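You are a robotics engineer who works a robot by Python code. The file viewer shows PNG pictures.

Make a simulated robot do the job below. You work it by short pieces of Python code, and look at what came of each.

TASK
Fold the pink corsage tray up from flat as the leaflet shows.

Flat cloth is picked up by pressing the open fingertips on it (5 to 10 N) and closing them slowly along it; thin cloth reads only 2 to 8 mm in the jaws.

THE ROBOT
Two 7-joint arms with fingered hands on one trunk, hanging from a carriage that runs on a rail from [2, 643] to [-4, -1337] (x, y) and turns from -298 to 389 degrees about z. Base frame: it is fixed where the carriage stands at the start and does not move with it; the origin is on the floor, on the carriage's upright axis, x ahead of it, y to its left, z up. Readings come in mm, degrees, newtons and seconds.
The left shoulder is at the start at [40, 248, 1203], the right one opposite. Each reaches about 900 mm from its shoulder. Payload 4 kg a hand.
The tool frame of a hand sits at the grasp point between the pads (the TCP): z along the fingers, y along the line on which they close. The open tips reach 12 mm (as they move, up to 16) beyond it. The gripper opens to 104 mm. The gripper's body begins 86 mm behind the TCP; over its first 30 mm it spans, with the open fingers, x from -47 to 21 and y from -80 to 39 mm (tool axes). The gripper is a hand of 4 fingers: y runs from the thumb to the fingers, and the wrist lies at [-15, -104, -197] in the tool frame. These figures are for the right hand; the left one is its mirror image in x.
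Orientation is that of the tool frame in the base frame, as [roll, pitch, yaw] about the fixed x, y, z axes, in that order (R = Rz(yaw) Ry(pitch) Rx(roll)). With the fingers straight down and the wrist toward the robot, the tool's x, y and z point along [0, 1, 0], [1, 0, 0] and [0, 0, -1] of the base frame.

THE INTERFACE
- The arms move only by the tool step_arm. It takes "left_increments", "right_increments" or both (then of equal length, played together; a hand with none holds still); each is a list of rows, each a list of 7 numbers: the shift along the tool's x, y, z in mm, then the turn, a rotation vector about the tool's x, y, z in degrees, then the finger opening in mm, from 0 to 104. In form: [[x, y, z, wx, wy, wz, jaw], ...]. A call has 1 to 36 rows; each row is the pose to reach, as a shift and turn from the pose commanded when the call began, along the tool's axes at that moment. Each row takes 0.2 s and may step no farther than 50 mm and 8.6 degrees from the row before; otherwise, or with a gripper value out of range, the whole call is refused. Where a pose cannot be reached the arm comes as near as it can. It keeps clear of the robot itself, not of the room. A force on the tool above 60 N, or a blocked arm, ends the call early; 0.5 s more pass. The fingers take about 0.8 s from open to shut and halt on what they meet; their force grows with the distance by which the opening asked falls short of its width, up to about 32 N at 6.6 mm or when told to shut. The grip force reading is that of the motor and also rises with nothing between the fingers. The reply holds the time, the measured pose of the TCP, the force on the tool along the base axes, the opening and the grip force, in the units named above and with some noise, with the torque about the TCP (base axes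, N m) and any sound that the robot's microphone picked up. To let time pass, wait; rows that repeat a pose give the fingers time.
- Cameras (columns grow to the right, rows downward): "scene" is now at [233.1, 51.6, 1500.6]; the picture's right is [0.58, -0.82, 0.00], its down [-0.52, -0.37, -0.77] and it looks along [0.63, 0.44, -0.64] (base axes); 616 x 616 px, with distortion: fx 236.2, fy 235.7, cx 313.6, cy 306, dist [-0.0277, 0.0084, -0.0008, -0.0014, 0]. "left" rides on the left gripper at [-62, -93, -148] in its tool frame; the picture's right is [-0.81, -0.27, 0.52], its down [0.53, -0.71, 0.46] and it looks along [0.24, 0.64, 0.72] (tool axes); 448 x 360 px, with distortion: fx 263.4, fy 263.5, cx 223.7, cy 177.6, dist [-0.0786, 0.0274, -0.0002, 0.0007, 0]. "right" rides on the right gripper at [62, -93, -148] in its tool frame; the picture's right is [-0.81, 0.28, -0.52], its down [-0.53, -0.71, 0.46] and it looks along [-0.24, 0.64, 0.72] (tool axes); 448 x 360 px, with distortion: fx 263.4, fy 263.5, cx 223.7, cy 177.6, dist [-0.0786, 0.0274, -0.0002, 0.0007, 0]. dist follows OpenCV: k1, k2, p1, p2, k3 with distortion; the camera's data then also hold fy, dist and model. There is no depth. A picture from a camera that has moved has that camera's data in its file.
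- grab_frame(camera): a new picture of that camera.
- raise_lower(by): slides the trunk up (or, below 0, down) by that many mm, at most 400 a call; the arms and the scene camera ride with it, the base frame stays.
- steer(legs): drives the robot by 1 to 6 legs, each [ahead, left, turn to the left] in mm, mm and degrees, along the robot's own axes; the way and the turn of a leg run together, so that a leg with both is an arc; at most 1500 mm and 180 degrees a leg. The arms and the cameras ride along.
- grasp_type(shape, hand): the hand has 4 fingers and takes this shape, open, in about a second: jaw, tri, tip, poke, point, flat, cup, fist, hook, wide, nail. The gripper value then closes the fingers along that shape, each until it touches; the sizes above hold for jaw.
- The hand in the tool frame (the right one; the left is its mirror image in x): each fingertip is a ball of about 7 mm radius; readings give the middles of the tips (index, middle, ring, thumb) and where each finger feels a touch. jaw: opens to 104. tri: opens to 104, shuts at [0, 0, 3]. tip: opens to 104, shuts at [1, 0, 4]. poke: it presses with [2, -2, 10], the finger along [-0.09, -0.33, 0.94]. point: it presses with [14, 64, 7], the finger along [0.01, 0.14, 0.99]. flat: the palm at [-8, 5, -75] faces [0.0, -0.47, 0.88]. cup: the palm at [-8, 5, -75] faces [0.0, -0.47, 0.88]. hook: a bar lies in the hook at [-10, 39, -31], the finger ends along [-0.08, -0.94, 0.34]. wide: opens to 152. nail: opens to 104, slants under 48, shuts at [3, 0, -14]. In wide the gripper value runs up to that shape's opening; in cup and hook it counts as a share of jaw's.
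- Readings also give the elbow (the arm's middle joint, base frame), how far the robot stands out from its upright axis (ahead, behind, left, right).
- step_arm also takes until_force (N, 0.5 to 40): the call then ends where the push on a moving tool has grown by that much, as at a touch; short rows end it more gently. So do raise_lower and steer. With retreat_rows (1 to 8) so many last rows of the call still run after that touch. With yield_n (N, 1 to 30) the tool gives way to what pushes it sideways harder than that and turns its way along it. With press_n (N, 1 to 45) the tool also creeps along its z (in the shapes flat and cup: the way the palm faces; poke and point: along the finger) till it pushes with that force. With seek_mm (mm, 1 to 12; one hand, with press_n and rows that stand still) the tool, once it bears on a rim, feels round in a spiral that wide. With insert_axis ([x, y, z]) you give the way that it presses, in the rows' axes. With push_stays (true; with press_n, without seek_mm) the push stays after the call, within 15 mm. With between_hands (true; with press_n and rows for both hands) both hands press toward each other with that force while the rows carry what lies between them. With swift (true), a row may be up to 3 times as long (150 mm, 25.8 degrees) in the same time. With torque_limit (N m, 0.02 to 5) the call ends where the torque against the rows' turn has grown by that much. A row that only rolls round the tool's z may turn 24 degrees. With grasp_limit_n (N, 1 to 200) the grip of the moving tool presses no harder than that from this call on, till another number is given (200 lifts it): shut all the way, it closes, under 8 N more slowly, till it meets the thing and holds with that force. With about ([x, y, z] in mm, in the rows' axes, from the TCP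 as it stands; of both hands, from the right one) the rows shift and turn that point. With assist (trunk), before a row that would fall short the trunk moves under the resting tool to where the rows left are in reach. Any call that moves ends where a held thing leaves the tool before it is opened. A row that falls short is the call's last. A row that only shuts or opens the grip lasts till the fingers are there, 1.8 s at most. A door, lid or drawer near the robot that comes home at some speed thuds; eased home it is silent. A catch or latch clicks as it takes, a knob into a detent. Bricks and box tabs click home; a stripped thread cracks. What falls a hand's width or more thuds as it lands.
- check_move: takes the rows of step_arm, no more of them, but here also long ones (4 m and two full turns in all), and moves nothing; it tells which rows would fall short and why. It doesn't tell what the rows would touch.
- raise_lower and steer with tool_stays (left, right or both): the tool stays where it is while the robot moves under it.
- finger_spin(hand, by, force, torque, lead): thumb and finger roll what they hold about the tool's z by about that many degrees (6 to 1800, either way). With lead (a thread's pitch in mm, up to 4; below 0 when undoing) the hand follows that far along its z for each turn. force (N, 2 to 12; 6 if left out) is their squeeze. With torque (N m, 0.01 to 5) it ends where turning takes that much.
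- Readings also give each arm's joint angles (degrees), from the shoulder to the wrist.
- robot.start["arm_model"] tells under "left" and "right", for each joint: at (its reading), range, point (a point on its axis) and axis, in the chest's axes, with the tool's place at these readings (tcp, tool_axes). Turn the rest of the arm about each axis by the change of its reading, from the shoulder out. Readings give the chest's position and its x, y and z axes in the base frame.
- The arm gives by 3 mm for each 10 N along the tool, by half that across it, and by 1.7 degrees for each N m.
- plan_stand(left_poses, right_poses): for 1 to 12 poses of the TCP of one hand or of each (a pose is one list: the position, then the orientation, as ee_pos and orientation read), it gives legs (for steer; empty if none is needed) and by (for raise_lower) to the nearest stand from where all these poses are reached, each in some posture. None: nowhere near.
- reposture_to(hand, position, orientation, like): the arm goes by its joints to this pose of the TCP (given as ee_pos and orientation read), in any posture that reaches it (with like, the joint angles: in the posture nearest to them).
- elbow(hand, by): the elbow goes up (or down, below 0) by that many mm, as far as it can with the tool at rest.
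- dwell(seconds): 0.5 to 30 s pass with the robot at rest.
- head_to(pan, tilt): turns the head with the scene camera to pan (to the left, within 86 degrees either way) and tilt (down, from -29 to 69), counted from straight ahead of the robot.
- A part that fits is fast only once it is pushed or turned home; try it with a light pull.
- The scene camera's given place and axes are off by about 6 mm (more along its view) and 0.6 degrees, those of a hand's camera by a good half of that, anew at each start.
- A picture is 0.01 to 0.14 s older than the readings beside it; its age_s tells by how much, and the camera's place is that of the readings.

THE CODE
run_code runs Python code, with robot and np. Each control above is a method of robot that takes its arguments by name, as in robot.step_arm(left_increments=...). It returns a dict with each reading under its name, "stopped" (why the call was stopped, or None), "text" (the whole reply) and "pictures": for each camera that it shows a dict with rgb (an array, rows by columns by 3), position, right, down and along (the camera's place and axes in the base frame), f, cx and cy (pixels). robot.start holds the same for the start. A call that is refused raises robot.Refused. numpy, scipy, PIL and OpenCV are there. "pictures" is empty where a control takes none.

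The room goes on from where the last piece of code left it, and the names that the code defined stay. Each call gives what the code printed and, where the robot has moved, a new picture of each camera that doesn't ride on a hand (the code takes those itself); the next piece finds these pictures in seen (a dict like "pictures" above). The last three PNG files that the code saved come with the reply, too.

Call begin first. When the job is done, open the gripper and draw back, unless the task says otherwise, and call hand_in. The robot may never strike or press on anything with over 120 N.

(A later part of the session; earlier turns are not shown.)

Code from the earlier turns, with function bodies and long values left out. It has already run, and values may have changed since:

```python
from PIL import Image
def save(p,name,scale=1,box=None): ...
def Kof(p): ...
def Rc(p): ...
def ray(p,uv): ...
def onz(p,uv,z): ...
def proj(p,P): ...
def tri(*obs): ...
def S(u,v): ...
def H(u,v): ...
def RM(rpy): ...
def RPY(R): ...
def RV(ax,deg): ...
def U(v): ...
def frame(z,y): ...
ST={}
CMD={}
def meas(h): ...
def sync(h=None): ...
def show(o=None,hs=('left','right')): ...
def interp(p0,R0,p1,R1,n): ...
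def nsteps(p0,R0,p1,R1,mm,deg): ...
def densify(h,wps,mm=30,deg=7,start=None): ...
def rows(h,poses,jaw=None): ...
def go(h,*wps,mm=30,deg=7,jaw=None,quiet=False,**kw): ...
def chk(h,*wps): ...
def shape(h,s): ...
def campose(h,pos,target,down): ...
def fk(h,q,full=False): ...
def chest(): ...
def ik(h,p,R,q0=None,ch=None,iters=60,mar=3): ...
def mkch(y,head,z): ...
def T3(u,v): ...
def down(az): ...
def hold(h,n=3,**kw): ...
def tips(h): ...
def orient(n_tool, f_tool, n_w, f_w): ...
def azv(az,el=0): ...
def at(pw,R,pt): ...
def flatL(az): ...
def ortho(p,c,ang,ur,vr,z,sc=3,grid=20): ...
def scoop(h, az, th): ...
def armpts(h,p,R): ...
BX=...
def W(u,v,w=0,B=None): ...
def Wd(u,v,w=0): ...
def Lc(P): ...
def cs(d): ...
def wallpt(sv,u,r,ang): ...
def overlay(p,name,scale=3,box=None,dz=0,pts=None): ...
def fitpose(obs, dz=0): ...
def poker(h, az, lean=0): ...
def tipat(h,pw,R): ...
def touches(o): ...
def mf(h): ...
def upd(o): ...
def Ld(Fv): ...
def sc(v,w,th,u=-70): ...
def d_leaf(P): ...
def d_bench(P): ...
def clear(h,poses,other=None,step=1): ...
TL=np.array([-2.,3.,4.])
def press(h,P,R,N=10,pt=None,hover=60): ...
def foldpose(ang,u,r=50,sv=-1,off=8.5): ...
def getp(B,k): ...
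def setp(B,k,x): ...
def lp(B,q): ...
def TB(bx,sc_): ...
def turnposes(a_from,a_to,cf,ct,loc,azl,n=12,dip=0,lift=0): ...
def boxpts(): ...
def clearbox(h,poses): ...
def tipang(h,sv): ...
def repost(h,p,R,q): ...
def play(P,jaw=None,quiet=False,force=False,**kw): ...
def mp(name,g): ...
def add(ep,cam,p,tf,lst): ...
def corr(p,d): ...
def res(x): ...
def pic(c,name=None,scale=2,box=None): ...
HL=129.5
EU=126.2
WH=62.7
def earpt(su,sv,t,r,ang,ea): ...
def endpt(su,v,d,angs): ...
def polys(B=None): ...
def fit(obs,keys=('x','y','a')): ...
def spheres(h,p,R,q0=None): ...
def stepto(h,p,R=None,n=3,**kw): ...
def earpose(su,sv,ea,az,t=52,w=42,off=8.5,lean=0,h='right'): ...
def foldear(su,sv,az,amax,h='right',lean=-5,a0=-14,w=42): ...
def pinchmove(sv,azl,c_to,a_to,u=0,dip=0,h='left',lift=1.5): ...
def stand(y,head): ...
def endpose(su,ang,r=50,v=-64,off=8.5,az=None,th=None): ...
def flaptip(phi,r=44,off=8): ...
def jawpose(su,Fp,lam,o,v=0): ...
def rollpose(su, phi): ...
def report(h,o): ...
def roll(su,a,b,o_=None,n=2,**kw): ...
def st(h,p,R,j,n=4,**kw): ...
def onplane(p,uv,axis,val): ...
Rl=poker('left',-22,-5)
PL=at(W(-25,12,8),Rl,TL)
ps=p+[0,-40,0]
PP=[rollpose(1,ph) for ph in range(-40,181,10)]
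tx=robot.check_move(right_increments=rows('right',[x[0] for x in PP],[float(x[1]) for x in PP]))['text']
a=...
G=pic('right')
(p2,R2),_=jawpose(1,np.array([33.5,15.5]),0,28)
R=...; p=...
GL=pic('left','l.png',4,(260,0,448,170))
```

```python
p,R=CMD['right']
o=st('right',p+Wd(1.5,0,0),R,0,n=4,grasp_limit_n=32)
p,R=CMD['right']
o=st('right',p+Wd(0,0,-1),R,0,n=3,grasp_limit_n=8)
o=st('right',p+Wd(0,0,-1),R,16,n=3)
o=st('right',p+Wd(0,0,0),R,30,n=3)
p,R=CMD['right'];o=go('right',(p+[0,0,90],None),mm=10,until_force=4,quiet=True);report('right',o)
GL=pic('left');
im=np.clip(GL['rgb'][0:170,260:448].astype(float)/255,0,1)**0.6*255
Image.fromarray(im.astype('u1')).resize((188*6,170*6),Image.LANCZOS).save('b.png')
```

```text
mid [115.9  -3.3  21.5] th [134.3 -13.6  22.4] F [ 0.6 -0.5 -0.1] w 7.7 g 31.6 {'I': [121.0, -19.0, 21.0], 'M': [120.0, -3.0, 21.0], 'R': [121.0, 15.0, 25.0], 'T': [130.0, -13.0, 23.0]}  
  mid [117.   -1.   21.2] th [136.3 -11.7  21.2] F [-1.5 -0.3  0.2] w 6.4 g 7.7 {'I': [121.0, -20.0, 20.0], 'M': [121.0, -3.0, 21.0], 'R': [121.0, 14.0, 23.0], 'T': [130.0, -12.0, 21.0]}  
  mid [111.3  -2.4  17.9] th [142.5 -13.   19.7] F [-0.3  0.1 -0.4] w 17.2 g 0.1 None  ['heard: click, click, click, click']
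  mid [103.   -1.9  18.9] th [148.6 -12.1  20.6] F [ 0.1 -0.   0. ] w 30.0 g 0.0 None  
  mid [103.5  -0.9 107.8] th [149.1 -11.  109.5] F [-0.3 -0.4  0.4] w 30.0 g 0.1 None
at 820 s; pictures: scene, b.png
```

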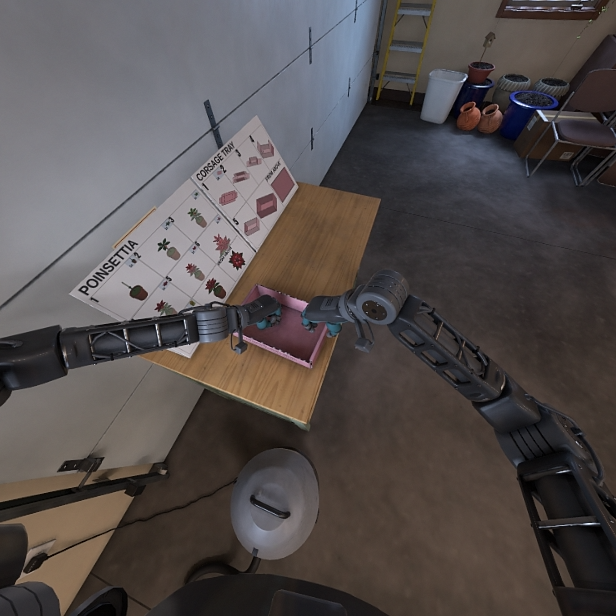

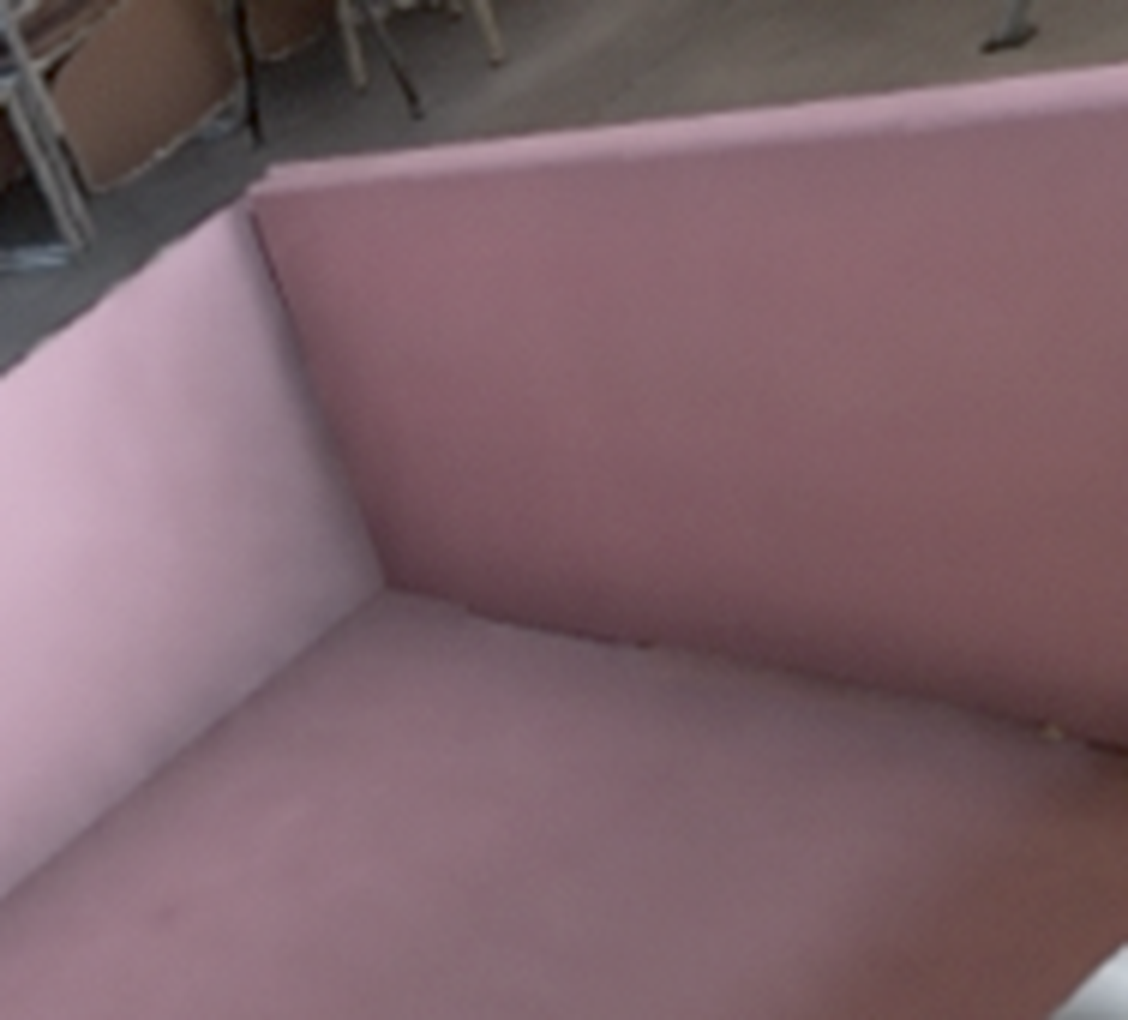

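```python
go('right',([560,60,1030],None),jaw=104,quiet=True)
sync('left');p,R=CMD['left'];o=go('left',(p+[0,0,130],None),quiet=True);report('left',o)
shape('left','jaw');sync()
go('left',([440,470,1040],down(-15)),jaw=104,quiet=True)
o=upd(robot.dwell(seconds=10));print([ln for ln in o['text'].split('\n') if 'heard' in ln])
BX['end'][1]=[90,90,90];BX['ear']={k:90 for k in BX['ear']}
GL=pic('left','b.png',3);overlay(GL,'l.png',3)
sync();pr=campose('right',np.array([470,200,1120.]),[560,360,852],[0,-1,-0.3]);clear('right',[pr]);go('right',pr,quiet=True)
G=pic('right','r.png',3)
```

```text
mid [-42.6  -0.7 173.3] th [-29.7  -4.8 168.9] F [ 0.3 -0.2 -0.2] w 0.2 g 0.0 None  
left jaw [[-6.1, 55.7, 3.6], [11.2, 50.7, 4.8], [26.7, 49.8, 2.3], [-0.5, -56.5, 1.9]] 94.7
[]
right {'leaf': (309, 'tip', 0), 'bench': (145, 'palm', 0), 'wall': (577, 'tip', 0), 'arm': (153, 'tip/tip', 0), 'ik': (0, '', 0)} q [ 55.  21. -56.  87.  70. -74.   0.]
at 839 s; pictures: scene, b.png, l.png, r.png
```

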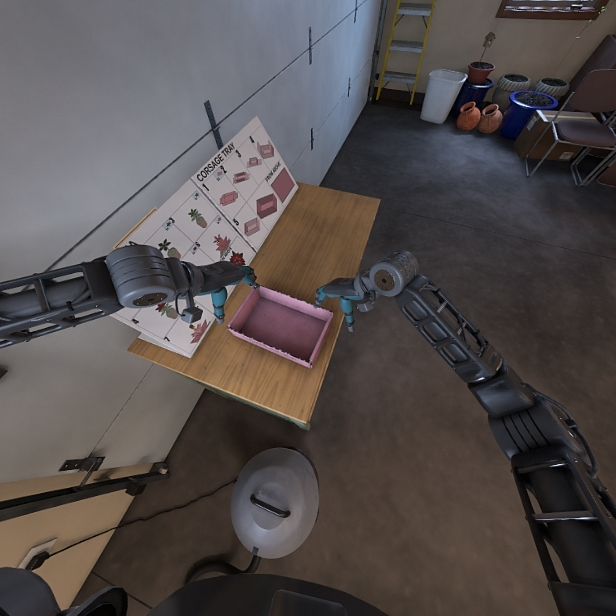

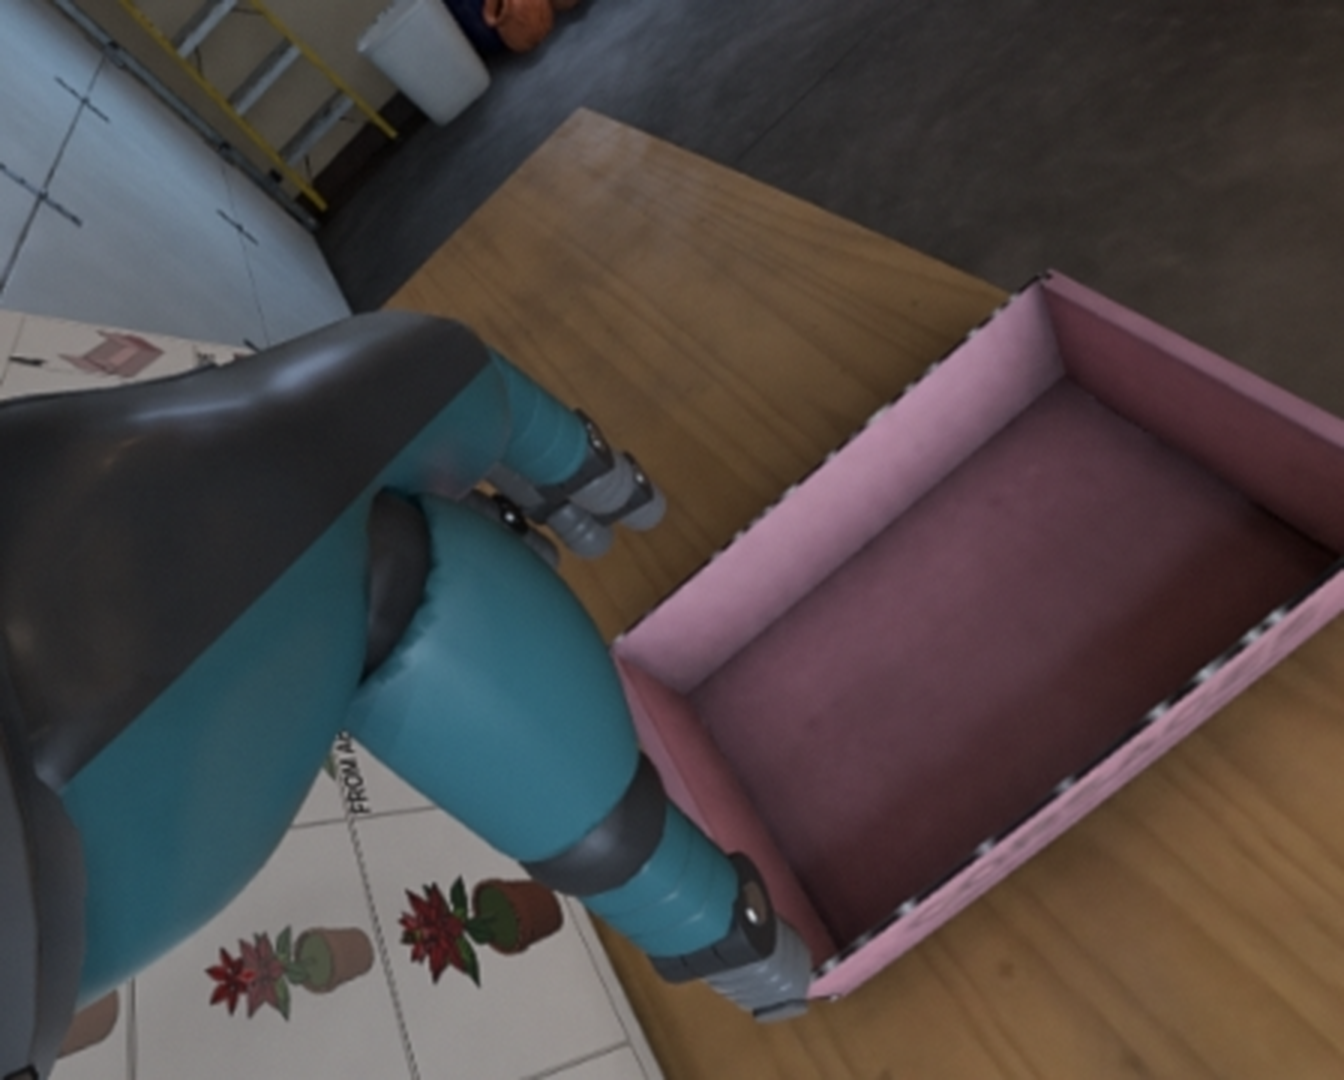

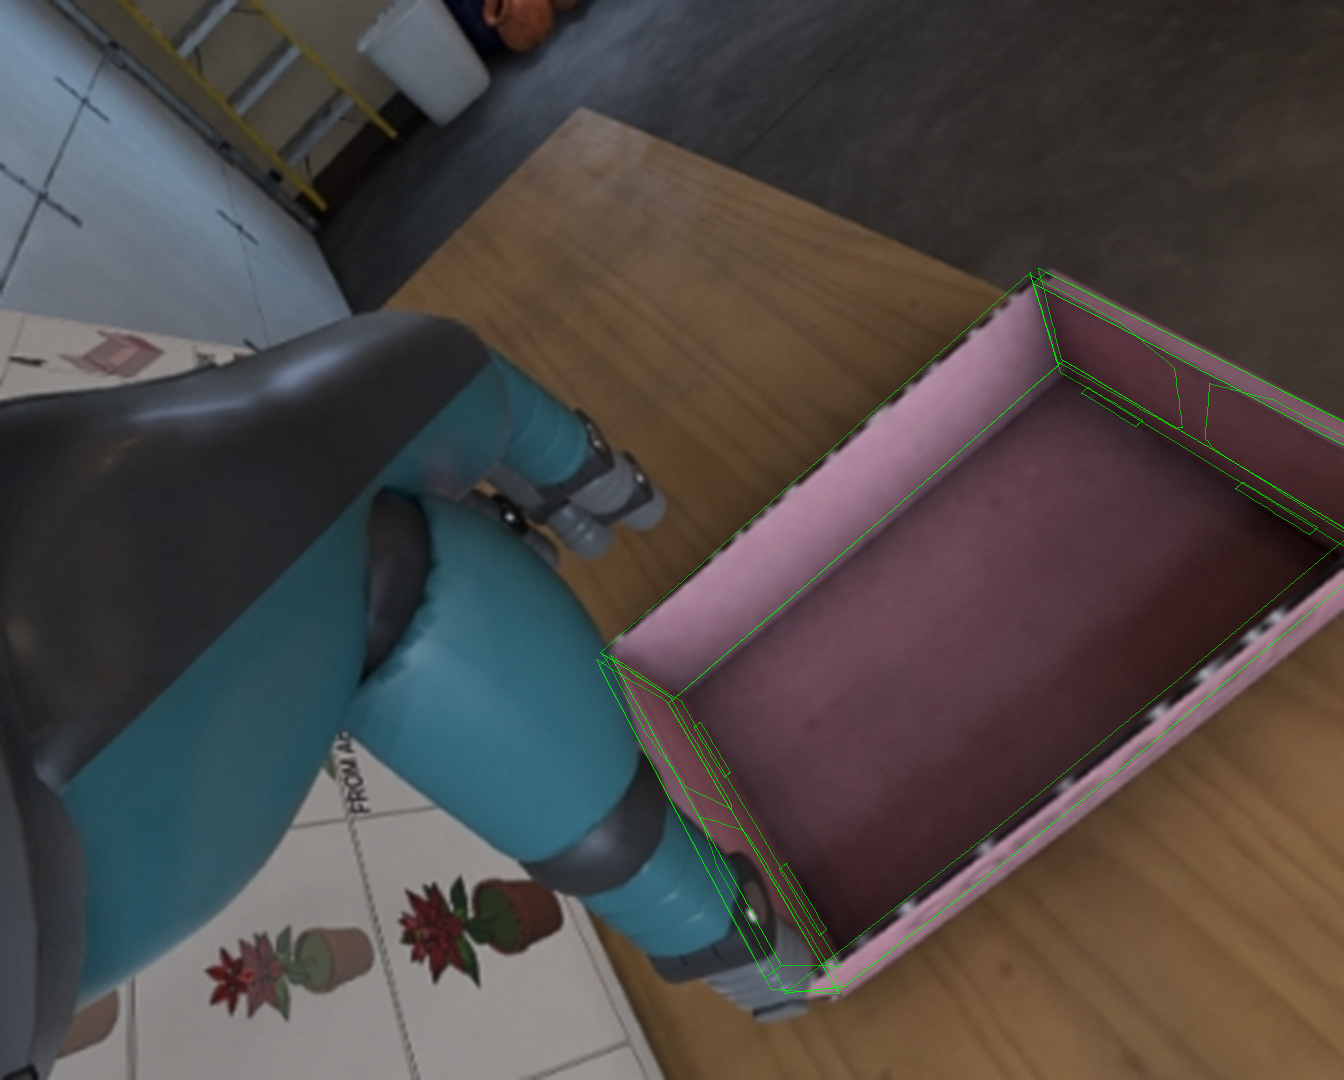

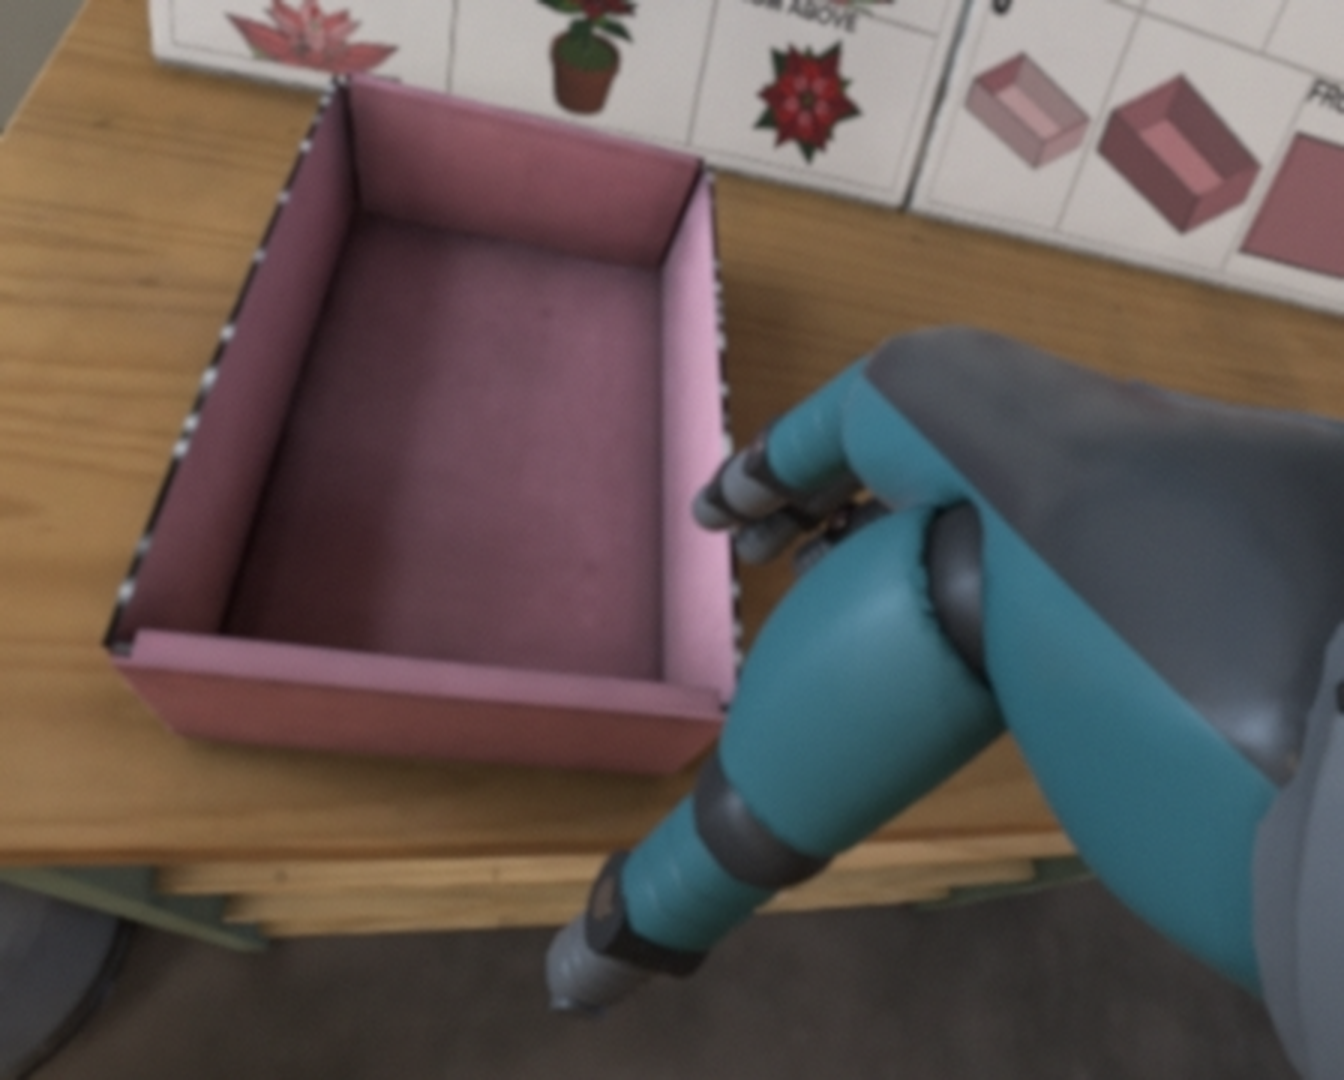

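```python
fit([(G,T3(108,640),('w',-1,EU,WH)),(G,T3(340,82),('w',-1,-EU,WH)),(G,T3(709,172),('w',1,-EU,WH)),(G,T3(180,735),(HL+1.5,-78,-2)),(G,T3(668,772),(HL+1.5,78,-2)),(GL,T3(1040,279),('w',1,EU,WH)),(GL,T3(616,640),('w',1,-EU,WH)),(GL,T3(1064,376),(120.5,75.5,0)),(GL,T3(688,695),(-120.5,75.5,0)),(G,T3(358,208),(-120.5,-75.5,0)),(G,T3(662,268),(-120.5,75.5,0))],('x','y','a',('w',1),('w',-1)))
print('leaflet foot',onz(G,T3(905,208),851),onz(G,T3(155,62),851))
sync()
go('right',([540,20,1080],None),jaw=104)
go('left',([400,430,1100],None),jaw=104)
o=upd(robot.dwell(seconds=5));print([ln for ln in o['text'].split('\n') if 'heard' in ln])
Sc=pic('scene','a.png',5,(190,240,400,400))
```

```text
{'x': 480.7, 'y': 397.0, 'a': -94.6, ('w', 1): 86.0, ('w', -1): 87.4} res [0.3 2.3 3.  1.  1.9 2.6 6.5 0.4 1.6 2.2 3.7]
leaflet foot [736.5 615.6 851. ] [305.8 616.2 851. ]
right [540.2, 18.4, 1081.7] [-173.9, -14.1, 155.2] F [0.4, 0.9, -0.4] w 104.0 g 0.1 el [315.7, -287.9, 1131.5]
left [400.6, 429.2, 1100.7] [179.6, 0.0, 75.0] F [-0.2, 0.4, -0.4] w 98.2 g 0.1 el [51.2, 716.1, 1296.4]
[]
at 848 s; pictures: scene, a.png
```

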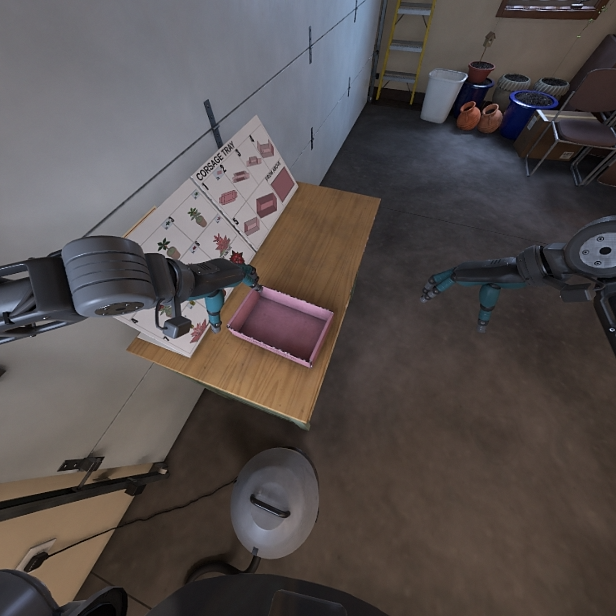

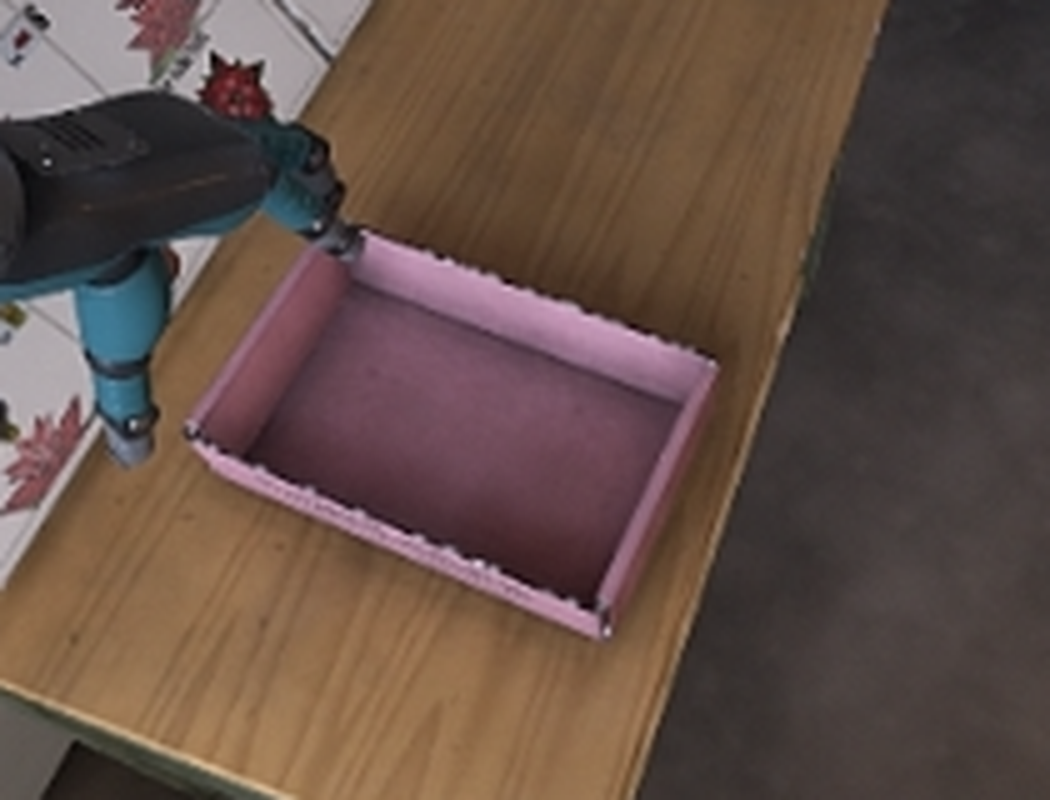

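Request:
hand_in()

```text
Handed in.
```

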